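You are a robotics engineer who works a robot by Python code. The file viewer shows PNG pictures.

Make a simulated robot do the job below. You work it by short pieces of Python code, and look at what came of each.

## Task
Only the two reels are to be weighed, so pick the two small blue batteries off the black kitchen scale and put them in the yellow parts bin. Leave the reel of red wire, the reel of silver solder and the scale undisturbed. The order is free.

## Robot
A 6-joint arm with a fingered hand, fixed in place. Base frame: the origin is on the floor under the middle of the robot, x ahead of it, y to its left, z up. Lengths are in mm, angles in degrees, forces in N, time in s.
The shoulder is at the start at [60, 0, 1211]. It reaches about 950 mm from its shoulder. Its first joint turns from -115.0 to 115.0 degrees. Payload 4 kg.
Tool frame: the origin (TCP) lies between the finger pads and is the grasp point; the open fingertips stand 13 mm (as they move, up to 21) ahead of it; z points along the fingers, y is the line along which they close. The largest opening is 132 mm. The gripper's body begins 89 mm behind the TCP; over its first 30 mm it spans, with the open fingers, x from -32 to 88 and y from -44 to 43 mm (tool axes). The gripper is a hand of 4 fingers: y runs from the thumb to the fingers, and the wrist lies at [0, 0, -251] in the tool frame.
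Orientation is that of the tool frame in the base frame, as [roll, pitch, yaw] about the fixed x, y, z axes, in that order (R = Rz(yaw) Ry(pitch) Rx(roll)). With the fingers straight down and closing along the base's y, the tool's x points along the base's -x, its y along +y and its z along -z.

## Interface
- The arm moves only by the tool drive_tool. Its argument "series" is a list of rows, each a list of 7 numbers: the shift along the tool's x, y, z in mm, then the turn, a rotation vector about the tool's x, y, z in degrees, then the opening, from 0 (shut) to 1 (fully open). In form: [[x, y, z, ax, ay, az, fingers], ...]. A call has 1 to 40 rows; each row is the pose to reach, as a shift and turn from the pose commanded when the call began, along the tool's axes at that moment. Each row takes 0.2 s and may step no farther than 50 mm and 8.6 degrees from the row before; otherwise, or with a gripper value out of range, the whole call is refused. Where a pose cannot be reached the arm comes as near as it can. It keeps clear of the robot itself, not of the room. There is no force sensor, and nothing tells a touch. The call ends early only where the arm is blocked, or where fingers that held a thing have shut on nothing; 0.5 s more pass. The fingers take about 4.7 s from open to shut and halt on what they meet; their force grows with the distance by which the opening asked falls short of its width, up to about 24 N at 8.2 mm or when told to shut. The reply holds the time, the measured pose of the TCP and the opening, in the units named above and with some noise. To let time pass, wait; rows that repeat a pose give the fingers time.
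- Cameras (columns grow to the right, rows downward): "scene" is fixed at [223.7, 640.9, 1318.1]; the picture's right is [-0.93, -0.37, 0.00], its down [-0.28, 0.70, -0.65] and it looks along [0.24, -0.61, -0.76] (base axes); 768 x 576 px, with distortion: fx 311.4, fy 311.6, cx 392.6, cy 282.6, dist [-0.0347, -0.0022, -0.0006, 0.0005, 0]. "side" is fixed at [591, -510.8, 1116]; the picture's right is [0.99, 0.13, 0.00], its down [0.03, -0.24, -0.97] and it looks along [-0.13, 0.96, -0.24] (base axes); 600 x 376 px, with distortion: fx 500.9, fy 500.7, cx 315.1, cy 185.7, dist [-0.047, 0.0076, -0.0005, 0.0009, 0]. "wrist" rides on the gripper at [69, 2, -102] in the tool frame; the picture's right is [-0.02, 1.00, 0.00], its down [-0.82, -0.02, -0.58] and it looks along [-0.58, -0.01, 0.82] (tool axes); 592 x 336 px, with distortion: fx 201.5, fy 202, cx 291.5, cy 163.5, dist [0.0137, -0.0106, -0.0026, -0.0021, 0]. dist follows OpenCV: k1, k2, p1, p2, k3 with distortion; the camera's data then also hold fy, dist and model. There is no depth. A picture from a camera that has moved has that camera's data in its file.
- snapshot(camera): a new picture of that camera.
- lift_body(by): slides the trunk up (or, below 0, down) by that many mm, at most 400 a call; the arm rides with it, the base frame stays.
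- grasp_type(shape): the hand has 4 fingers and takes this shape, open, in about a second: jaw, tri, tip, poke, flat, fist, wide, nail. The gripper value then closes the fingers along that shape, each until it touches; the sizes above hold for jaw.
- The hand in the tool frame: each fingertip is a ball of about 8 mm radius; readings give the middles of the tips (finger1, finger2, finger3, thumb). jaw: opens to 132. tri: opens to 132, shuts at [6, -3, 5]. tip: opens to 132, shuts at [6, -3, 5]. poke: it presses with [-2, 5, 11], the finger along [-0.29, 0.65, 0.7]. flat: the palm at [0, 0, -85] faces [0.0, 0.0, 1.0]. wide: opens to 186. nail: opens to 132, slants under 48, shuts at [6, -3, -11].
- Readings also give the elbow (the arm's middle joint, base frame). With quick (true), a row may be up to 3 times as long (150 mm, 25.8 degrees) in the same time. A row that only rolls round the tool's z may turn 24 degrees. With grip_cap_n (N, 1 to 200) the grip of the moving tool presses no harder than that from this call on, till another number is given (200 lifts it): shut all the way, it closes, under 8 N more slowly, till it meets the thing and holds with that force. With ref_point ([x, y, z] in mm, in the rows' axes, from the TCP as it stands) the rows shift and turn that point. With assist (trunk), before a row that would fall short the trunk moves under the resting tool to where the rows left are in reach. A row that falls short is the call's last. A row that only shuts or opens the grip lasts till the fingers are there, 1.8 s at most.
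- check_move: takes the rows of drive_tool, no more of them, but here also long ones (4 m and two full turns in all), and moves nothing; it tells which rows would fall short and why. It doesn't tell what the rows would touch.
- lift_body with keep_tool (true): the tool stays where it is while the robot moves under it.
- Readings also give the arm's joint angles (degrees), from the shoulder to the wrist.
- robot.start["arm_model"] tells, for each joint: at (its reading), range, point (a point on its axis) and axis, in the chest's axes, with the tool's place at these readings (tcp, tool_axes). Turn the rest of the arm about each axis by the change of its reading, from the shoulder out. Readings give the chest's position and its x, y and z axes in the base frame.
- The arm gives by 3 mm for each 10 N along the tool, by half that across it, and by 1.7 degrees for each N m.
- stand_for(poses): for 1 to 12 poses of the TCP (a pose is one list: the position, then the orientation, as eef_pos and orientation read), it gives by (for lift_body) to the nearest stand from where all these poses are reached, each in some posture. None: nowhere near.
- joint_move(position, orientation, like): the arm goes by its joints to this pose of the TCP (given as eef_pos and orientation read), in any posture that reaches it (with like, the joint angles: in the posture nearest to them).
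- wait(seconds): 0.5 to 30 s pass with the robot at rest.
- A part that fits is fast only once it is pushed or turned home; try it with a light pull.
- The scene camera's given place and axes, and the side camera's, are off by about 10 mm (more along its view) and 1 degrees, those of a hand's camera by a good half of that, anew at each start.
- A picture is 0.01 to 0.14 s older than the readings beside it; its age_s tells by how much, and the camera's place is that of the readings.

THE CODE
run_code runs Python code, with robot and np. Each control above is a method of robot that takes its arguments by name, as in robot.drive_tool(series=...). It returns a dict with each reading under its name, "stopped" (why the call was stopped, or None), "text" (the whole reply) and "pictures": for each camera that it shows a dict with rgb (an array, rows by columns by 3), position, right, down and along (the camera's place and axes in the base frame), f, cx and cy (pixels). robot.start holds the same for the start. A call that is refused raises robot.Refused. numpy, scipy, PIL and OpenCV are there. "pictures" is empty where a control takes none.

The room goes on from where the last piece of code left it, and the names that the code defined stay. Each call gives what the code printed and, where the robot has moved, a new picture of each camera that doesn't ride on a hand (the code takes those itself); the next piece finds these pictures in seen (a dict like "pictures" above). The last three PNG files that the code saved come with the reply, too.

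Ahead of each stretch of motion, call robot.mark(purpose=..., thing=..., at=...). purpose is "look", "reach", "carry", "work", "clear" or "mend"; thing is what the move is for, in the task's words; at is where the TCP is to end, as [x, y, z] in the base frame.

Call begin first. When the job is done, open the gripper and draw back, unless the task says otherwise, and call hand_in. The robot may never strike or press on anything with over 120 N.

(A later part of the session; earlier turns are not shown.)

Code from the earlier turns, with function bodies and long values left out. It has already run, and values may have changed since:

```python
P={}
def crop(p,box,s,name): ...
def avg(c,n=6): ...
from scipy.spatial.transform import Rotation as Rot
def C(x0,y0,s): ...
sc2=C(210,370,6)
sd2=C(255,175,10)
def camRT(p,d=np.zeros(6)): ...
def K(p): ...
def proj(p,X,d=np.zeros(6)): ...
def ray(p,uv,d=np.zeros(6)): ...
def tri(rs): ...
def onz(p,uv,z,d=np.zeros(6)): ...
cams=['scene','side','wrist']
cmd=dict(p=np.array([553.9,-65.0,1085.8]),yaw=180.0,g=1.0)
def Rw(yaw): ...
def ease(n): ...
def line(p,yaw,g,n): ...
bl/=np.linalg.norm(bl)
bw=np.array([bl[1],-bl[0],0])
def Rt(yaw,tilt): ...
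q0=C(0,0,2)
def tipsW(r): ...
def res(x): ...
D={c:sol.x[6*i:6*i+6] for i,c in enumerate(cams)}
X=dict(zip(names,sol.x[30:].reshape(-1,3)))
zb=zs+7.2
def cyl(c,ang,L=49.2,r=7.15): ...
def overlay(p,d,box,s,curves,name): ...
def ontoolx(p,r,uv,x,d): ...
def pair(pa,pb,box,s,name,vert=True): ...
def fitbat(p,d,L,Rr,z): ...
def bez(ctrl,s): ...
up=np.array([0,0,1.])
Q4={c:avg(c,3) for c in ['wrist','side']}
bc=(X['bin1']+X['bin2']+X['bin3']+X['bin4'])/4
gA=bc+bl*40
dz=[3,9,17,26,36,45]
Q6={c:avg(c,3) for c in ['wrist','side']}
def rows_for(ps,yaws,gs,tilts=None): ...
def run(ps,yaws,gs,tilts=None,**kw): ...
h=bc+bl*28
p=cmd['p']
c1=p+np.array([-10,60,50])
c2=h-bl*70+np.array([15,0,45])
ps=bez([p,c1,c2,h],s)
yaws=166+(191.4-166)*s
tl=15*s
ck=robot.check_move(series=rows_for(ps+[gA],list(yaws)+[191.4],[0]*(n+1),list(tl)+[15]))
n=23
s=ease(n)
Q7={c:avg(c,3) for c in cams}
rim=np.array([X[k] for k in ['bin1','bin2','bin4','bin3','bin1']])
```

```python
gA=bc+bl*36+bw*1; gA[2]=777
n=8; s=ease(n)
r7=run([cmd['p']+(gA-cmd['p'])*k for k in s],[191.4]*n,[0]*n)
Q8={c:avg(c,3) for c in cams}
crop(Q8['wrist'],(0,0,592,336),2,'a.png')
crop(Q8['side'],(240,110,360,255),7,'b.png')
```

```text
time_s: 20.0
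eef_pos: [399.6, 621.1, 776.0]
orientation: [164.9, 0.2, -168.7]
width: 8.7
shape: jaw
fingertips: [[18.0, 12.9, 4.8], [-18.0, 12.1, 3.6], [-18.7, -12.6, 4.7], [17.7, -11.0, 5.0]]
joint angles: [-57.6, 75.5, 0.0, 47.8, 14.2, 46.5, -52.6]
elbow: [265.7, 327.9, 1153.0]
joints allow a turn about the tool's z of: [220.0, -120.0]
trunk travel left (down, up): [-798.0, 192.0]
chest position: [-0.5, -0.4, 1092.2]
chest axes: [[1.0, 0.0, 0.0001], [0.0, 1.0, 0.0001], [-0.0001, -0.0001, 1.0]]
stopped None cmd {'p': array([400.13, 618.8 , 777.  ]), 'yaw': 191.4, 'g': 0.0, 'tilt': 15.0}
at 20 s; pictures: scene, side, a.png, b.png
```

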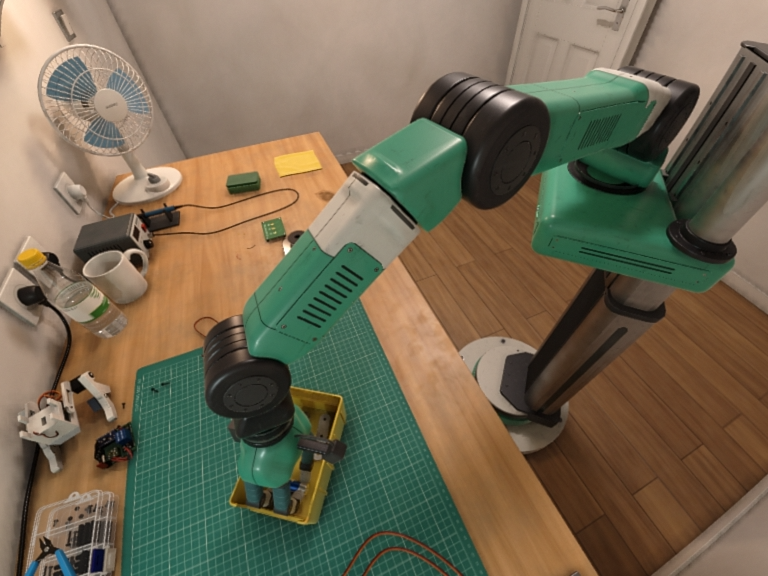

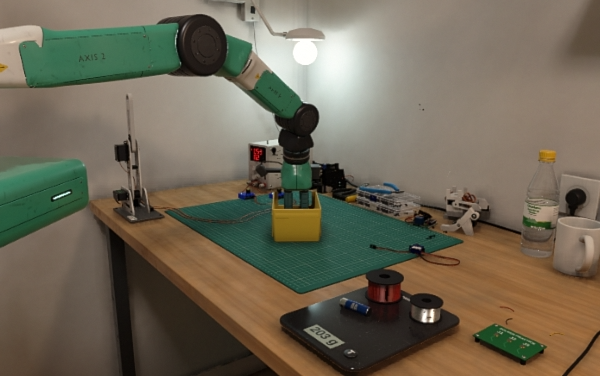

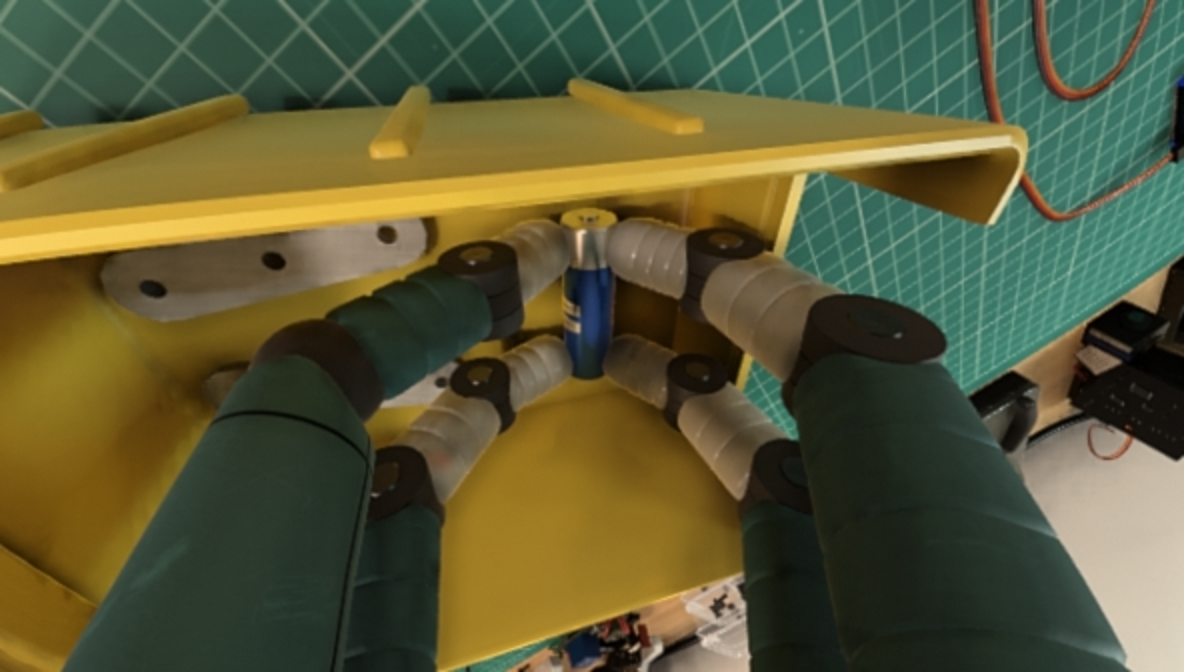

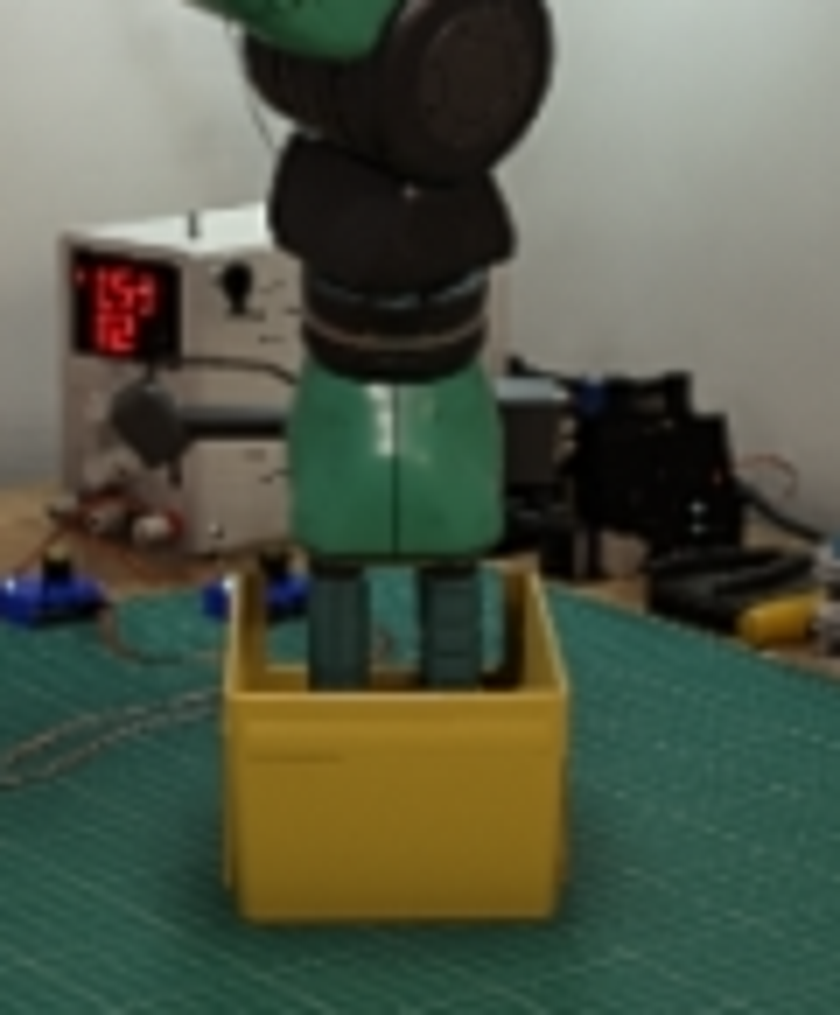

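```python
def wcam(p,t,yaw,tilt):
    R=Rt(yaw,tilt); q=dict(p); q['position']=np.array(t)+R@np.array([69.5,2.6,-102.3])
    for k in ['right','down','along']: q[k]=R@(Rw(180).T@P['wrist'][k])
    return q
Wa=wcam(Q7['wrist'],h,191.4,15); Wb=wcam(Q8['wrist'],gA,191.4,15)
for a,b in [((152,289),(303,186)),((273,260),(371,172)),((387,234),(437,157))]:
    print(tri([ray(Q8['wrist'],q0(*a),D['wrist']),ray(Q7['wrist'],q0(*b),D['wrist'])]),tri([ray(Wb,q0(*a),D['wrist']),ray(Wa,q0(*b),D['wrist'])]))
cB=np.array([563.3,180.0,zb]); angB=-31.5
W6=wcam(Q6['wrist'],[560.5,121.3,829.3],166.2,0); W4=wcam(Q4['wrist'],[560.5,121.3,784.3],166.2,0)
th=np.linspace(0,2*np.pi,80); ring=np.array([X['red']+30*np.array([np.cos(t),np.sin(t),0]) for t in th])
disp=np.array([X[k] for k in ['TL','TR','BR','BL','TL']])
overlay(W6,D['wrist'],(200,0,550,200),4,cyl(cB,angB)+[ring,disp],'a.png')
overlay(W4,D['wrist'],(200,0,592,250),3,cyl(cB,angB)+[ring,disp],'c.png')
overlay(Q8['side'],D['side'],(320,260,420,345),10,cyl(cB,angB)+[ring,disp],'b.png')
aB=np.array([np.cos(np.radians(angB)),np.sin(np.radians(angB)),0]); nB=np.array([-aB[1],aB[0],0])
print('reel along/perp',(X['red']-cB)@aB,(X['red']-cB)@nB, 'silver',(X['sil']-cB)@aB,(X['sil']-cB)@nB)
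rr=dict(orientation=[180,0,166.2],eef_pos=[560.5,121.3,784.3])
for nm,uv,x in [('26 f1 dist',q0(757,243),28.5),('f1 out',q0(796,246),28.5),('f2',q0(723,374),-8),('f2 out',q0(753,379),-8),('f1 mid',q0(912,333),30),('f1 mid out',q0(987,350),30),
  ('9 f1 dist',q0(725,243),28.5),('f1 out',q0(764,246),28.5),('f2',q0(697,374),-8),('f2 out',q0(727,377),-8),('f1 mid',q0(874,327),30),('f1 mid out',q0(947,343),30)]:
    print(nm,ontoolx(W4,rr,uv,x,D['wrist']))
```

```text
[401.   522.7  767.54] [400.23 522.25 767.41]
[393.39 546.3  766.83] [392.44 545.88 766.96]
[384.64 570.56 768.88] [383.44 570.1  769.63]
reel along/perp 5.282131783870453 71.88616881646122 silver 87.85919604567302 52.07722606623177
26 f1 dist [ 28.5   33.   -18.53]
f1 out [ 28.5   39.73 -20.33]
f2 [ -8.    33.75 -15.62]
f2 out [ -8.    40.59 -17.66]
f1 mid [ 30.    41.3  -50.26]
f1 mid out [ 30.    47.88 -53.98]
9 f1 dist [ 28.5   26.95 -18.15]
f1 out [ 28.5   33.83 -19.97]
f2 [ -8.    27.25 -15.43]
f2 out [ -8.    34.43 -16.75]
f1 mid [ 30.    37.34 -48.78]
f1 mid out [ 30.    44.16 -52.45]
at 20 s; pictures: a.png, c.png, b.png
```

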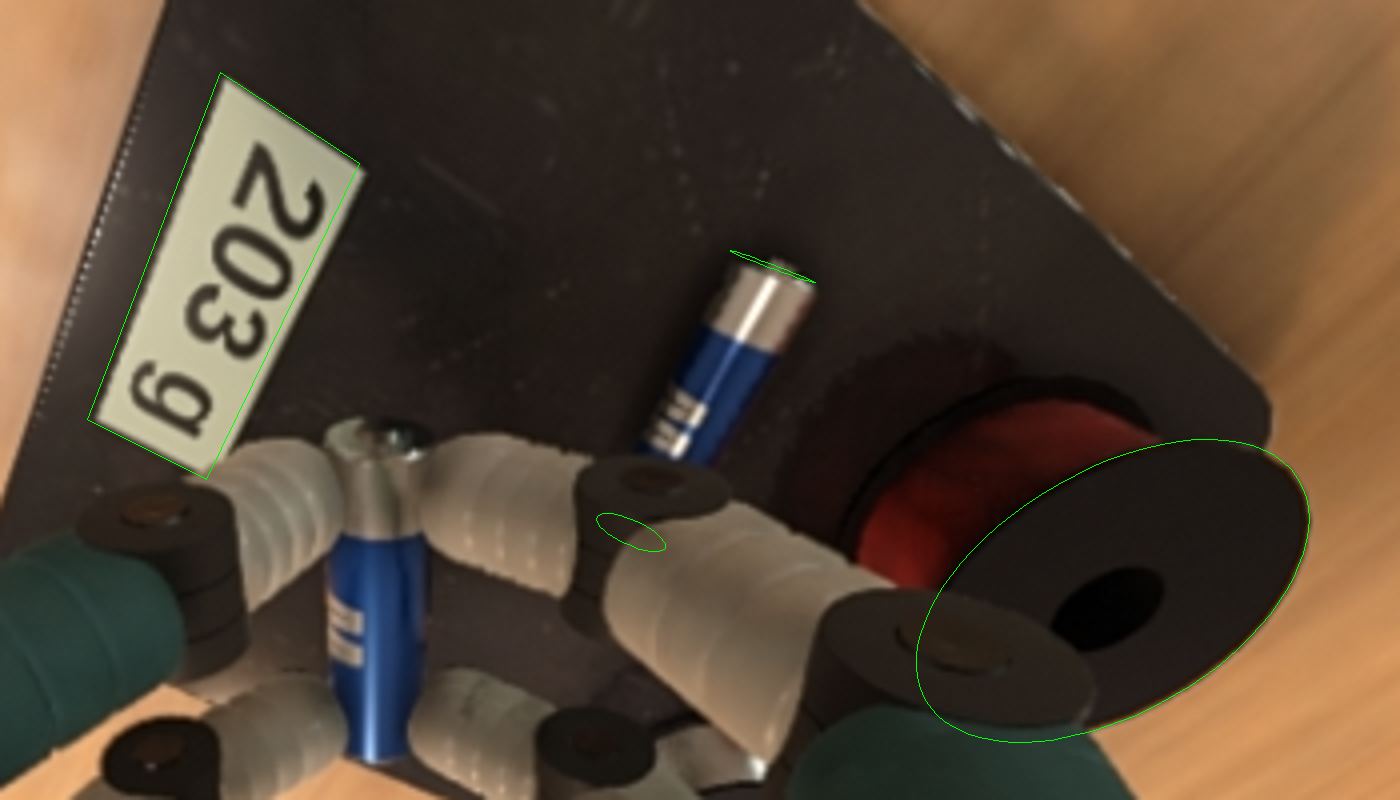

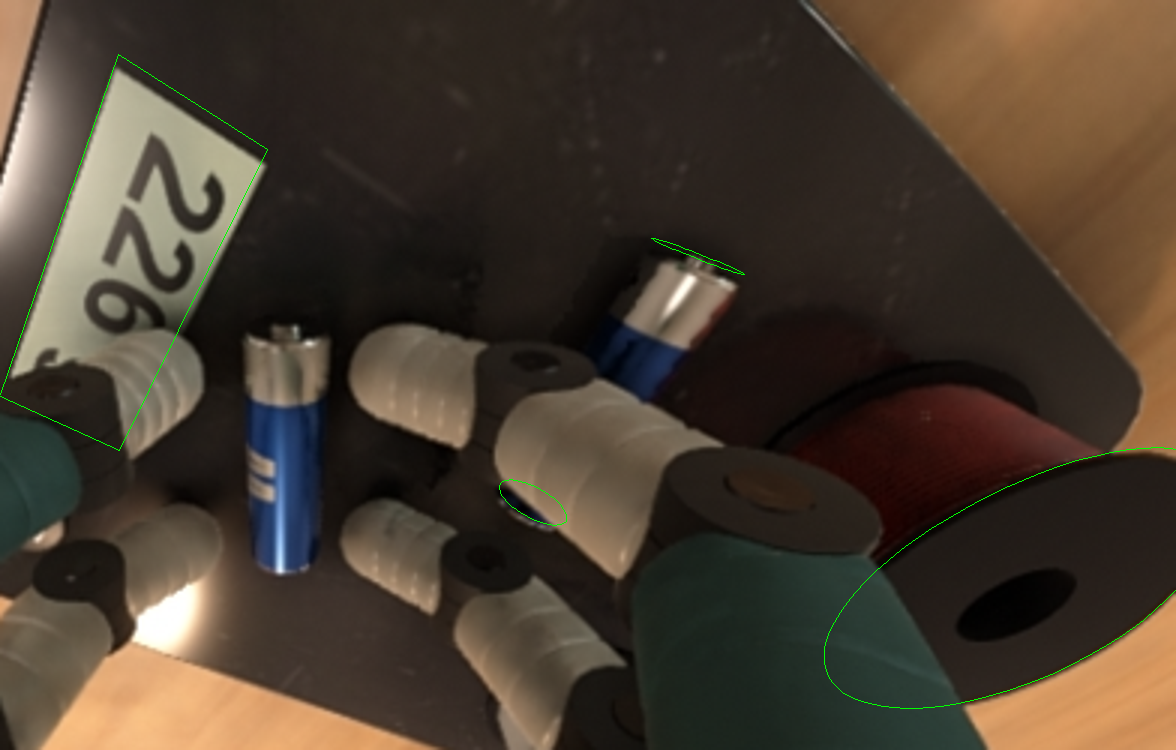

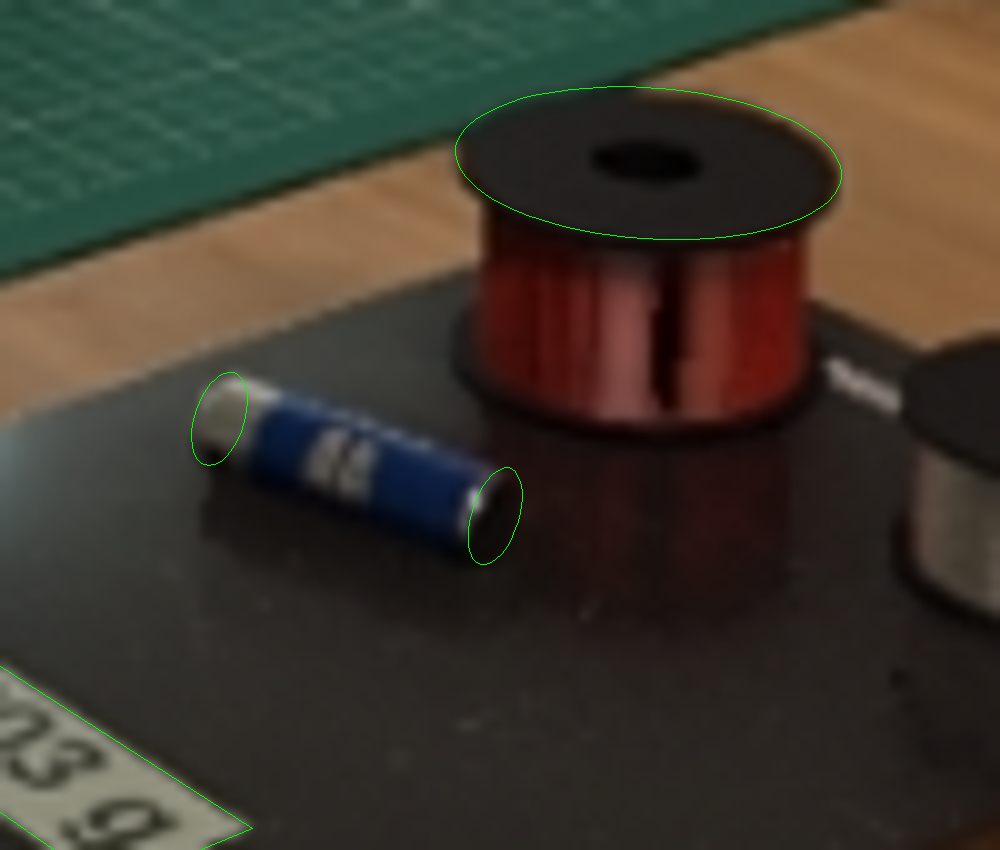

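```python
G=22/132
o=bc+bl*22; o[2]=855
robot.mark(purpose='clear',thing='first small blue battery, in the yellow parts bin',at=[float(v) for v in o])
p=cmd['p']; n=7; s=ease(n)
ps=[p,p]+bez([p,p+up*45-bl*4,o],s)
r8=run(ps,[191.4]*len(ps),[G]*len(ps))
Q9={c:avg(c,3) for c in cams}
crop(Q9['wrist'],(0,0,592,336),2,'a.png')
overlay(Q9['side'],D['side'],(320,260,420,345),10,cyl(cB,angB)+[ring,disp],'b.png')
```

```text
time_s: 22.7
eef_pos: [401.7, 605.0, 855.1]
orientation: [164.9, 0.2, -168.7]
width: 22.7
shape: jaw
fingertips: [[18.6, 18.9, 5.5], [-17.6, 18.9, 5.0], [-17.6, -18.5, 5.0], [17.9, -18.0, 4.6]]
joint angles: [-56.8, 65.2, 0.0, 56.0, 13.9, 48.6, -52.9]
elbow: [261.5, 308.8, 1219.4]
joints allow a turn about the tool's z of: [220.0, -120.0]
trunk travel left (down, up): [-798.0, 192.0]
chest position: [-0.4, -0.4, 1092.2]
chest axes: [[1.0, 0.0, 0.0], [0.0, 1.0, 0.0001], [0.0, -0.0001, 1.0]]
stopped None cmd {'p': array([401.93, 604.88, 855.  ]), 'yaw': 191.4, 'g': 0.16666666666666666, 'tilt': 15.0}
at 23 s; pictures: scene, side, a.png, b.png
```

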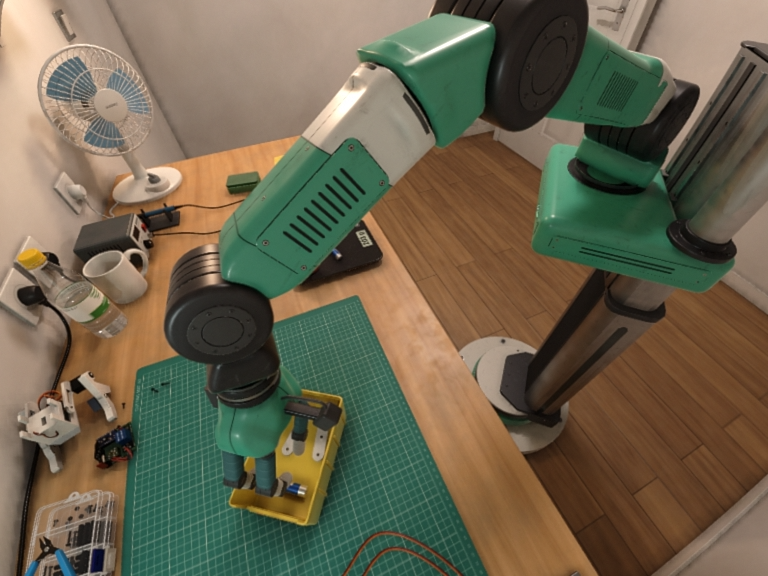

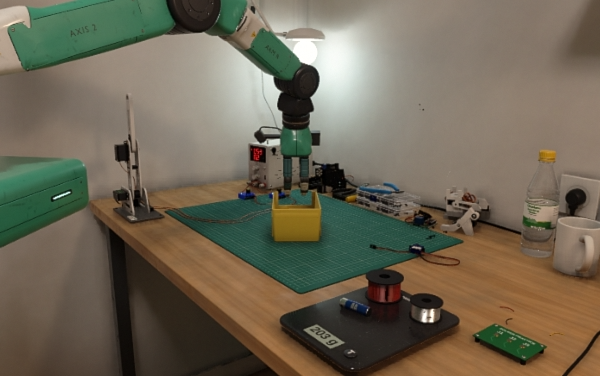

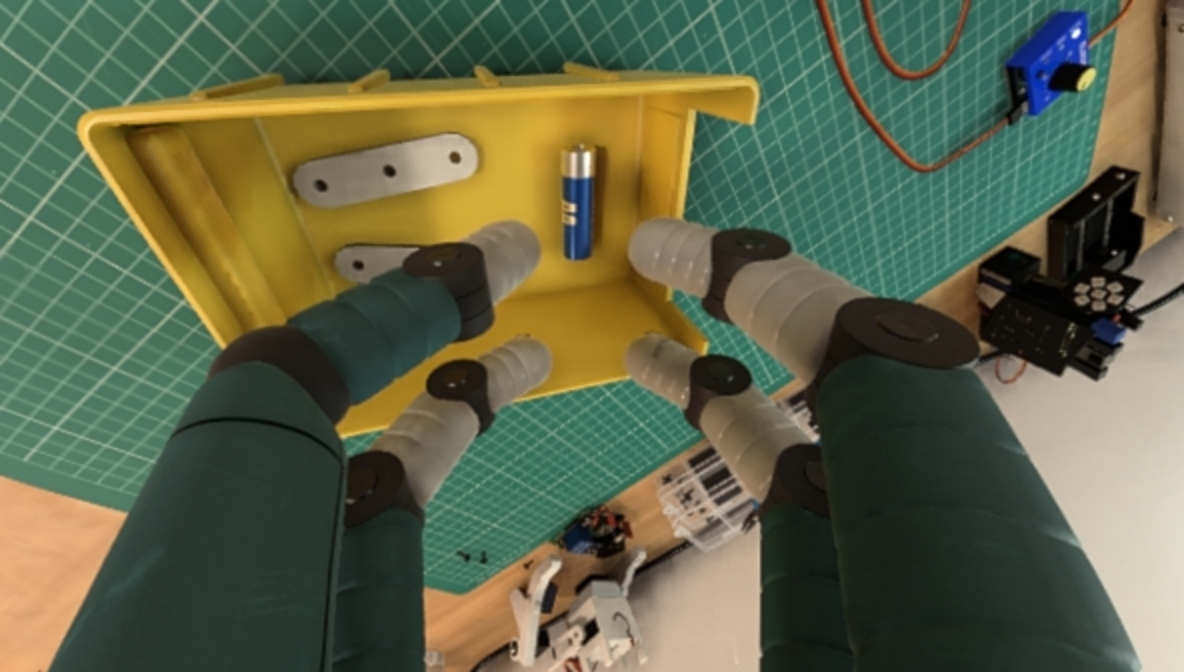

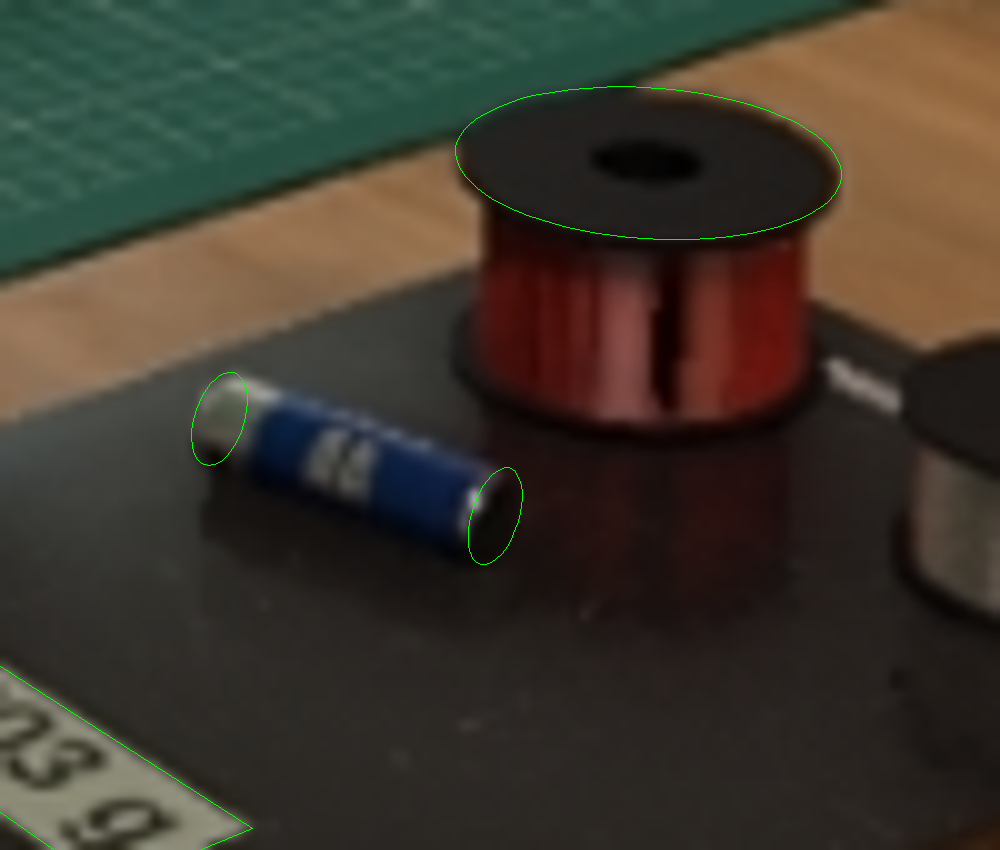

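```python
gB=cB+aB*1.2-nB*1.0; gB[2]=784.0
robot.mark(purpose='reach',thing='second small blue battery',at=[float(v) for v in gB])
hB=gB.copy(); hB[2]=822
p=cmd['p']; n=24; s=ease(n)
ps=bez([p,p-bl*70+up*40,hB+np.array([-25,45,70]),hB],s)
print(np.array(ps)[-10:],np.linalg.norm(np.diff(np.vstack([p,ps]),axis=0),axis=1).max())
r9=run(ps,191.4+(148.5-191.4)*s,[G]*n,15*(1-s))
Q10={c:avg(c,3) for c in cams}
W10=wcam(Q10['wrist'],hB,148.5,0)
overlay(W10,D['wrist'],(120,20,520,250),3,cyl(cB,angB)+[ring,disp],'a.png')
crop(Q10['wrist'],(240,70,350,200),8,'b.png')
overlay(Q10['side'],D['side'],(320,240,420,345),10,cyl(cB,angB)+[ring,disp],'c.png')
```

```text
[[517.2  285.44 869.08]
 [528.2  258.59 863.35]
 [537.76 235.78 856.89]
 [545.69 217.27 850.  ]
 [551.99 203.03 843.05]
 [556.72 192.72 836.46]
 [560.05 185.76 830.65]
 [562.21 181.48 826.05]
 [563.41 179.22 823.06]
 [563.8  178.52 822.  ]] 37.03048276290804
time_s: 28.0
eef_pos: [564.8, 178.0, 822.9]
orientation: [179.7, -0.1, 148.6]
width: 22.7
shape: jaw
fingertips: [[18.6, 18.9, 5.5], [-17.6, 18.9, 5.0], [-17.6, -18.5, 5.0], [17.9, -18.0, 4.6]]
joint angles: [-19.4, 52.6, 0.0, 92.7, 0.5, 34.6, -39.7]
elbow: [370.1, 110.9, 1297.4]
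joints allow a turn about the tool's z of: [210.0, -130.0]
trunk travel left (down, up): [-798.0, 192.0]
chest position: [-0.4, -0.3, 1092.2]
chest axes: [[1.0, 0.0, 0.0], [0.0, 1.0, 0.0], [0.0, 0.0, 1.0]]
stopped None cmd {'p': array([563.8 , 178.52, 822.  ]), 'yaw': 148.5, 'g': 0.16666666666666666, 'tilt': 0.0}
at 28 s; pictures: scene, side, a.png, b.png, c.png
```

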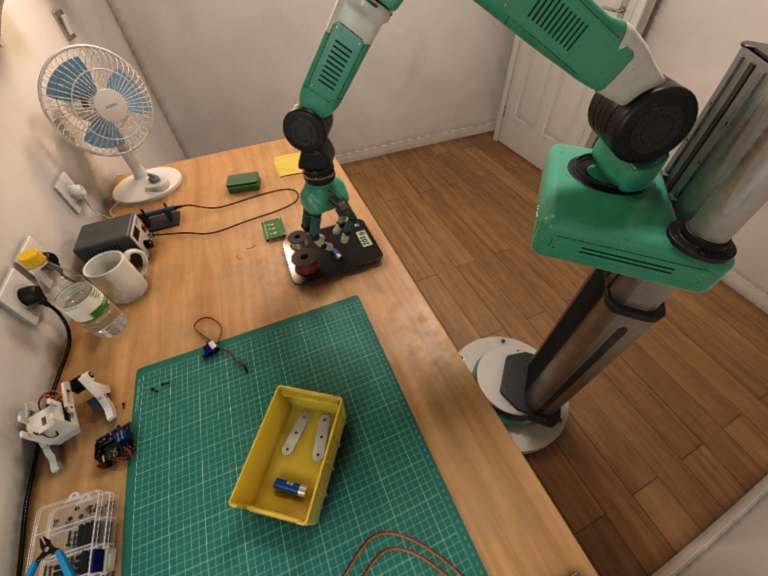

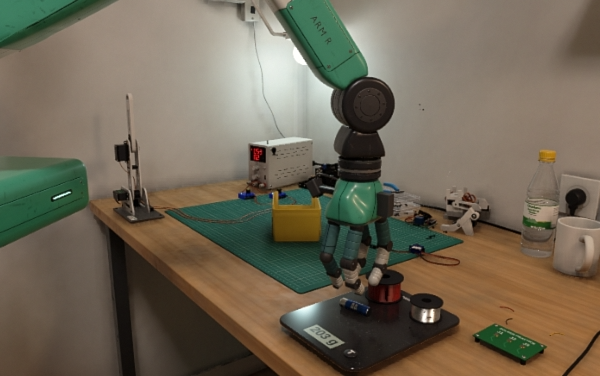

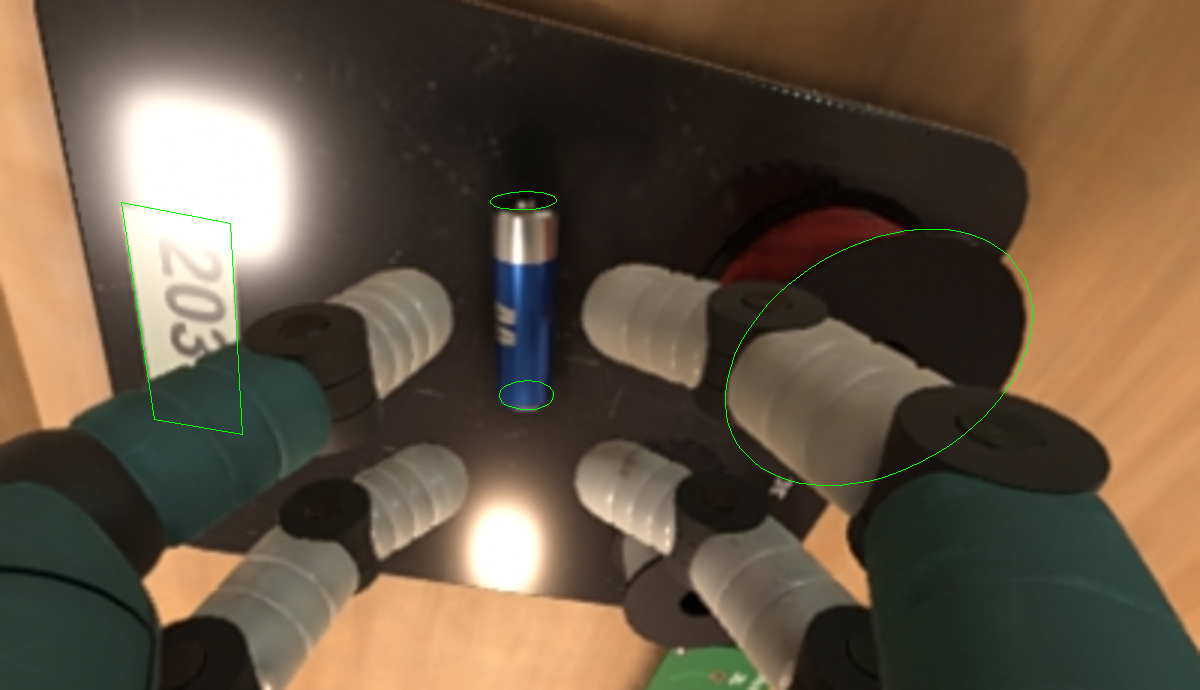

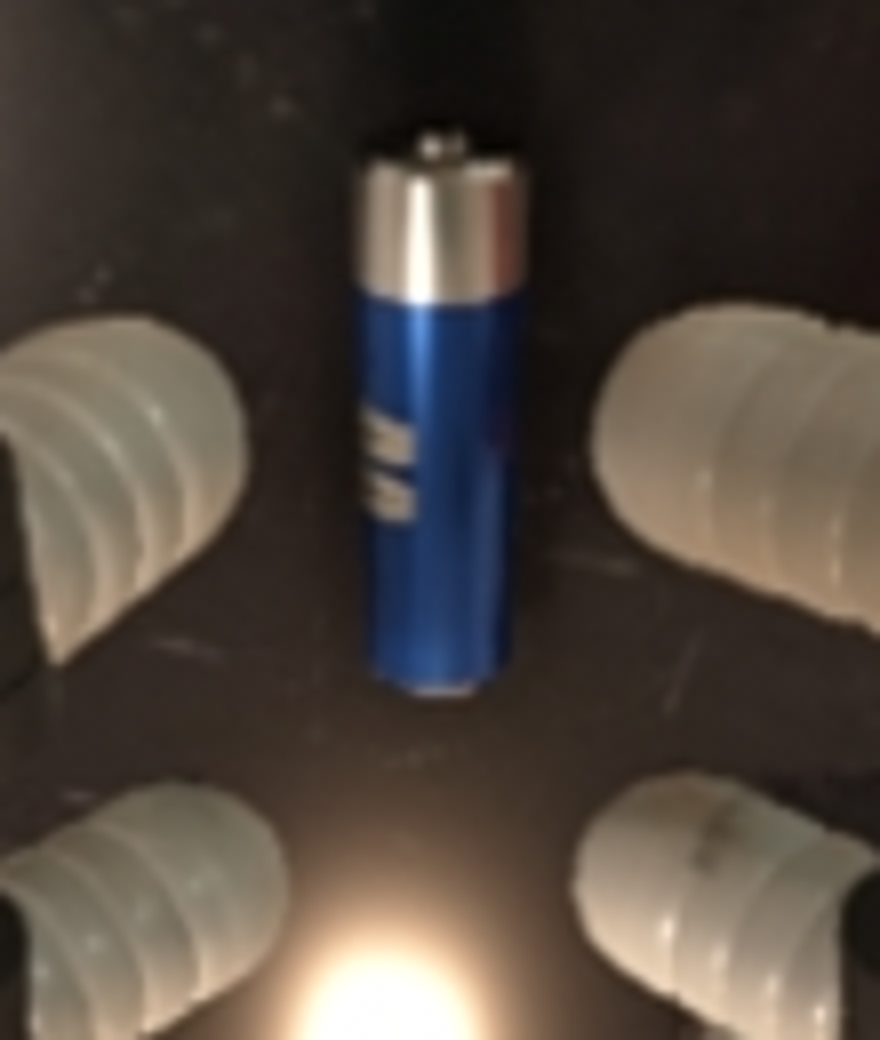

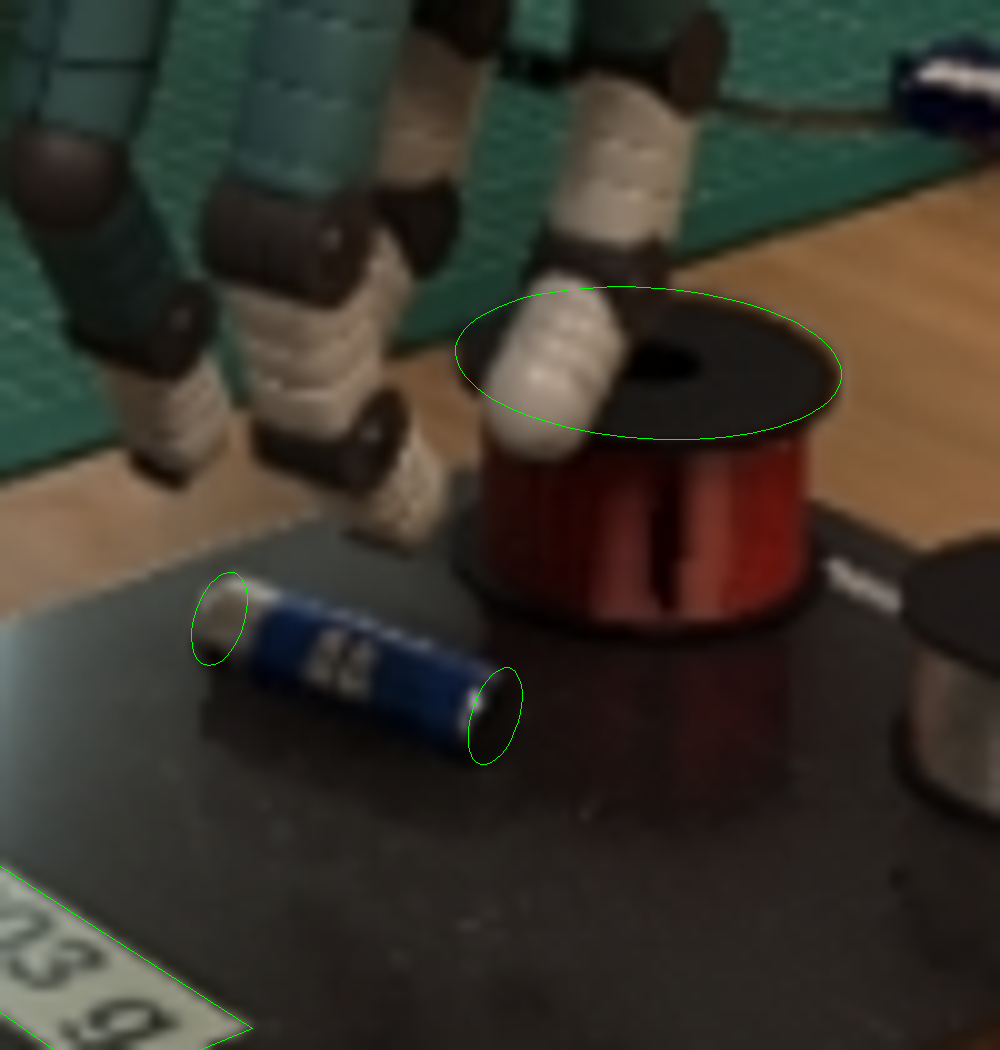

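```python
gB=gB-nB*0.3; gB[2]=784.1
n=6; s=ease(n)
r10=run([cmd['p']+(gB-cmd['p'])*k for k in s],148.5-0.9*s,[G]*n)
Q11={c:avg(c,3) for c in cams}
crop(Q11['wrist'],(0,0,592,336),2,'a.png')
overlay(Q11['side'],D['side'],(300,250,420,355),9,[ring],'c.png')
crop(Q11['scene'],(270,200,400,300),8,'b.png')
```

```text
time_s: 29.5
eef_pos: [565.0, 180.3, 784.5]
orientation: [-179.9, 0.4, 147.8]
width: 22.7
shape: jaw
fingertips: [[18.6, 18.9, 5.5], [-17.6, 18.9, 5.0], [-17.6, -18.5, 5.0], [17.9, -18.0, 4.6]]
joint angles: [-19.7, 56.9, 0.0, 91.9, -0.5, 31.1, -37.6]
elbow: [386.2, 118.0, 1273.0]
joints allow a turn about the tool's z of: [210.0, -130.0]
trunk travel left (down, up): [-798.0, 192.0]
chest position: [-0.3, -0.3, 1092.2]
chest axes: [[1.0, 0.0, -0.0001], [0.0, 1.0, 0.0], [0.0001, 0.0, 1.0]]
stopped None cmd {'p': array([563.64, 178.26, 784.1 ]), 'yaw': 147.6, 'g': 0.16666666666666666, 'tilt': 0.0}
at 30 s; pictures: scene, side, a.png, c.png, b.png
```

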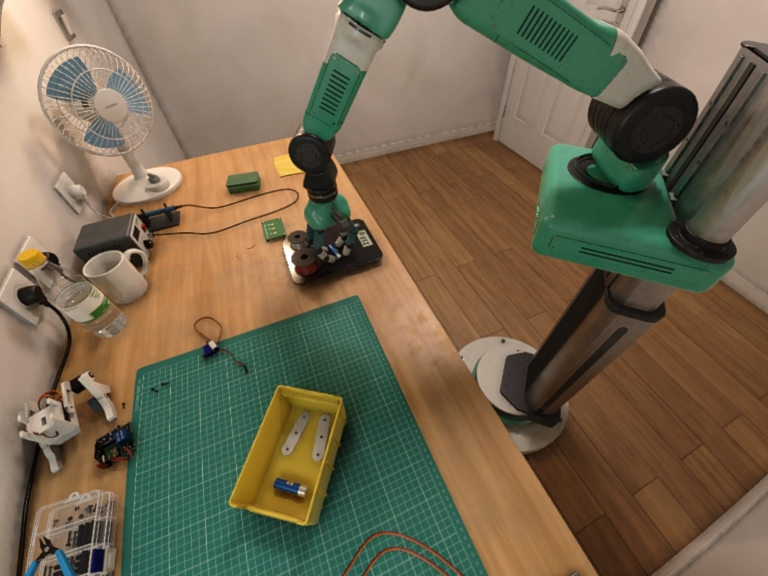

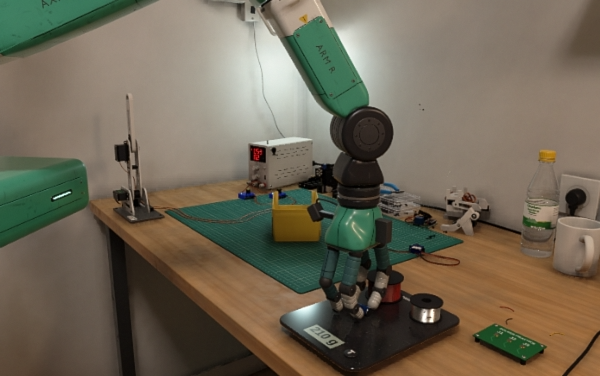

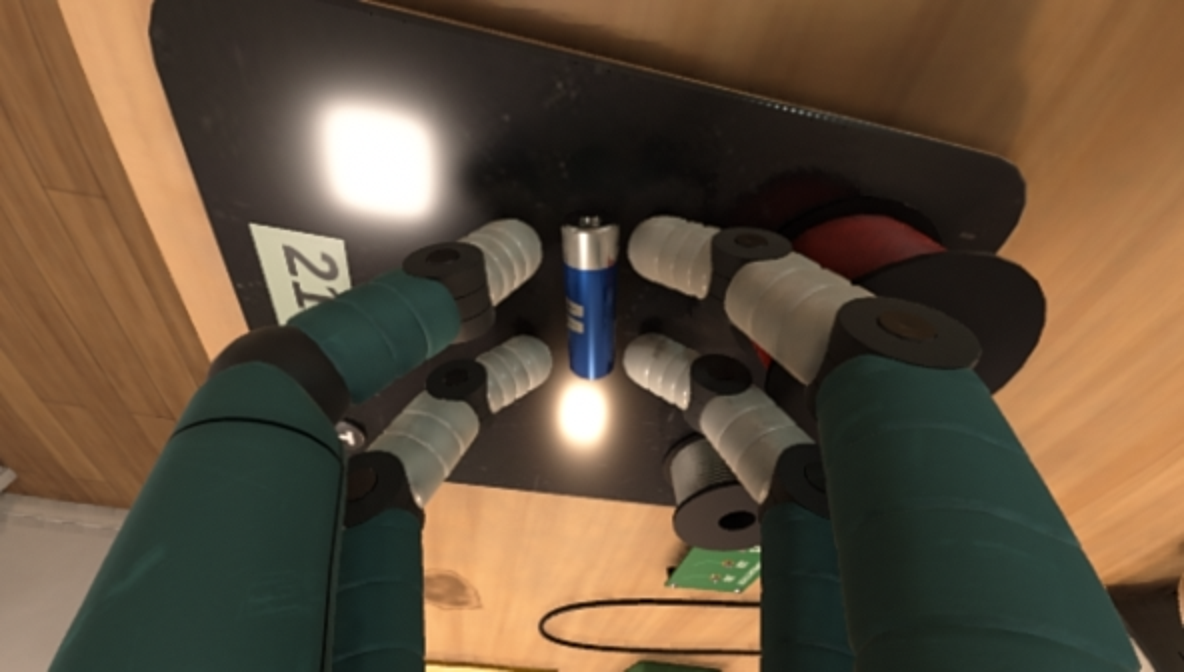

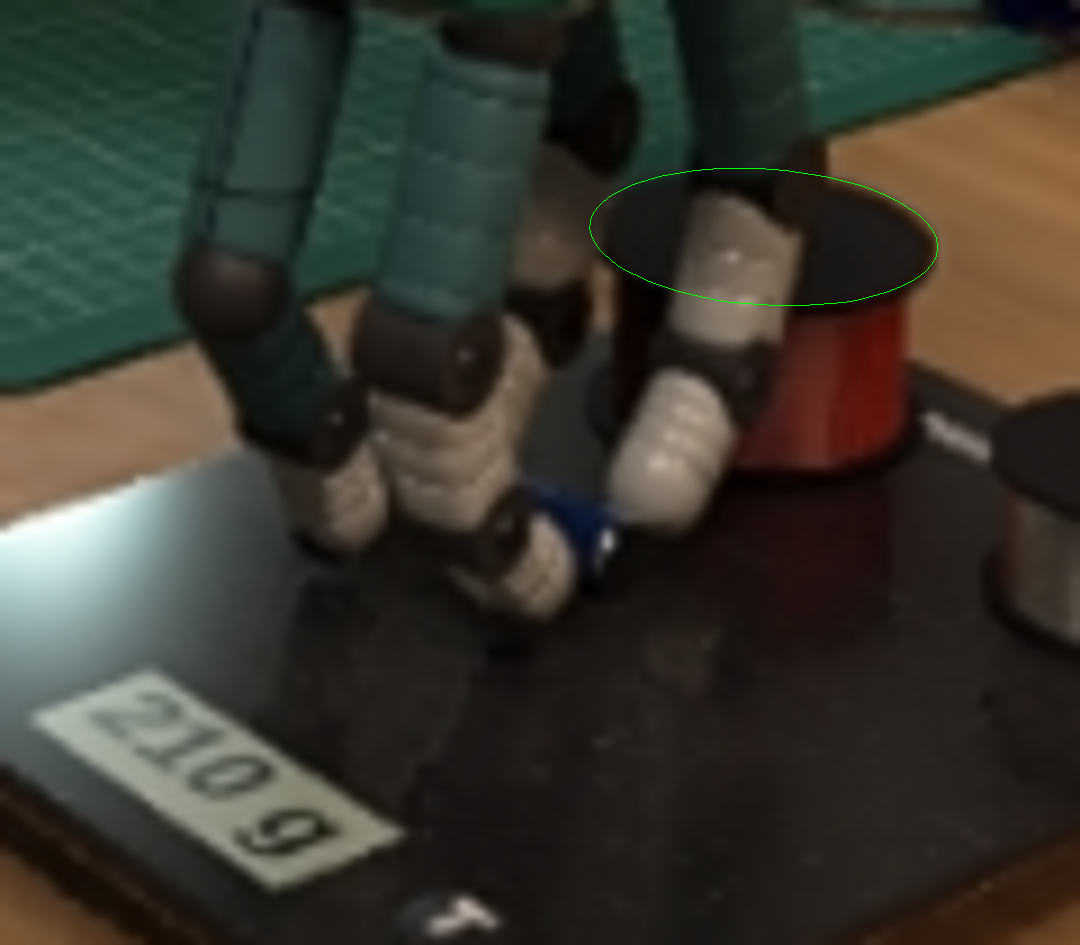

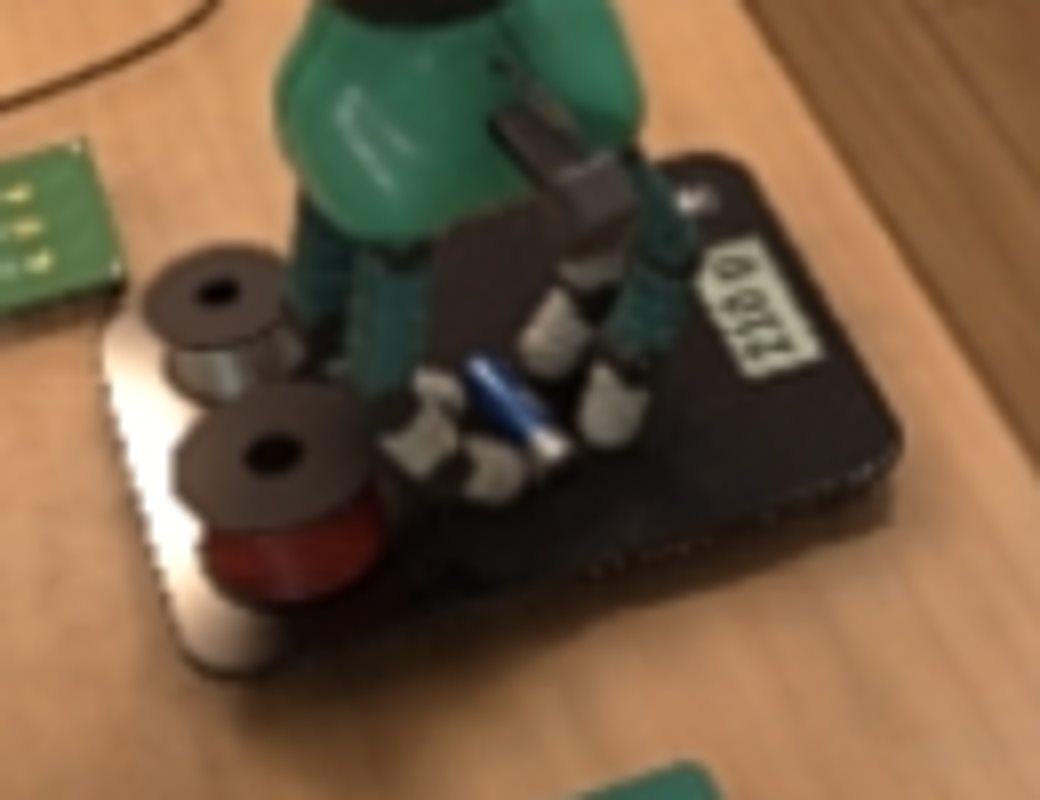

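```python
r11=run([cmd['p']],[cmd['yaw']],[0],grip_cap_n=8)
w=avg('wrist',2); crop(w,(196,70,396,230),5,'a.png')
if 7<r11['width']<16:
    gP=bc+bl*2+bw*1; gP[2]=779
    robot.mark(purpose='carry',thing='second small blue battery to the yellow parts bin',at=[float(v) for v in gP])
    p=cmd['p']
    r12=run([p+up*d for d in dz],[cmd['yaw']]*6,[0]*6)
    Q12={c:avg(c,3) for c in cams}
    crop(Q12['wrist'],(196,70,396,230),5,'b.png')
    crop(Q12['scene'],(210,370,370,540),6,'c.png')
```

```text
time_s: 30.9
eef_pos: [564.9, 180.4, 784.3]
orientation: [180.0, 0.3, 147.8]
width: 8.1
shape: jaw
fingertips: [[18.4, 11.8, 5.3], [-18.0, 12.2, 4.9], [-18.3, -12.3, 5.0], [18.5, -11.0, 4.7]]
joint angles: [-19.7, 57.0, 0.0, 91.8, -0.4, 31.1, -37.7]
elbow: [386.2, 118.0, 1273.0]
joints allow a turn about the tool's z of: [210.0, -130.0]
trunk travel left (down, up): [-798.0, 192.0]
chest position: [-0.5, -0.3, 1092.2]
chest axes: [[1.0, 0.0, 0.0001], [0.0, 1.0, 0.0], [-0.0001, 0.0, 1.0]]
stopped None cmd {'p': array([563.64, 178.26, 784.1 ]), 'yaw': 147.6, 'g': 0.0, 'tilt': 0.0}
time_s: 32.5
eef_pos: [563.5, 180.3, 829.1]
orientation: [180.0, 0.4, 147.8]
width: 8.1
shape: jaw
fingertips: [[18.4, 11.8, 5.3], [-18.0, 12.2, 4.9], [-18.3, -12.3, 5.0], [18.5, -11.0, 4.7]]
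joint angles: [-19.8, 51.9, 0.0, 92.6, -0.4, 35.3, -37.6]
elbow: [372.5, 111.3, 1302.2]
joints allow a turn about the tool's z of: [210.0, -130.0]
trunk travel left (down, up): [-798.0, 192.0]
chest position: [-0.5, -0.3, 1092.2]
chest axes: [[1.0, 0.0, 0.0001], [0.0, 1.0, 0.0], [-0.0001, 0.0, 1.0]]
stopped None cmd {'p': array([563.64, 178.26, 829.1 ]), 'yaw': 147.6, 'g': 0.0, 'tilt': 0.0}
at 33 s; pictures: scene, side, a.png, b.png, c.png
```

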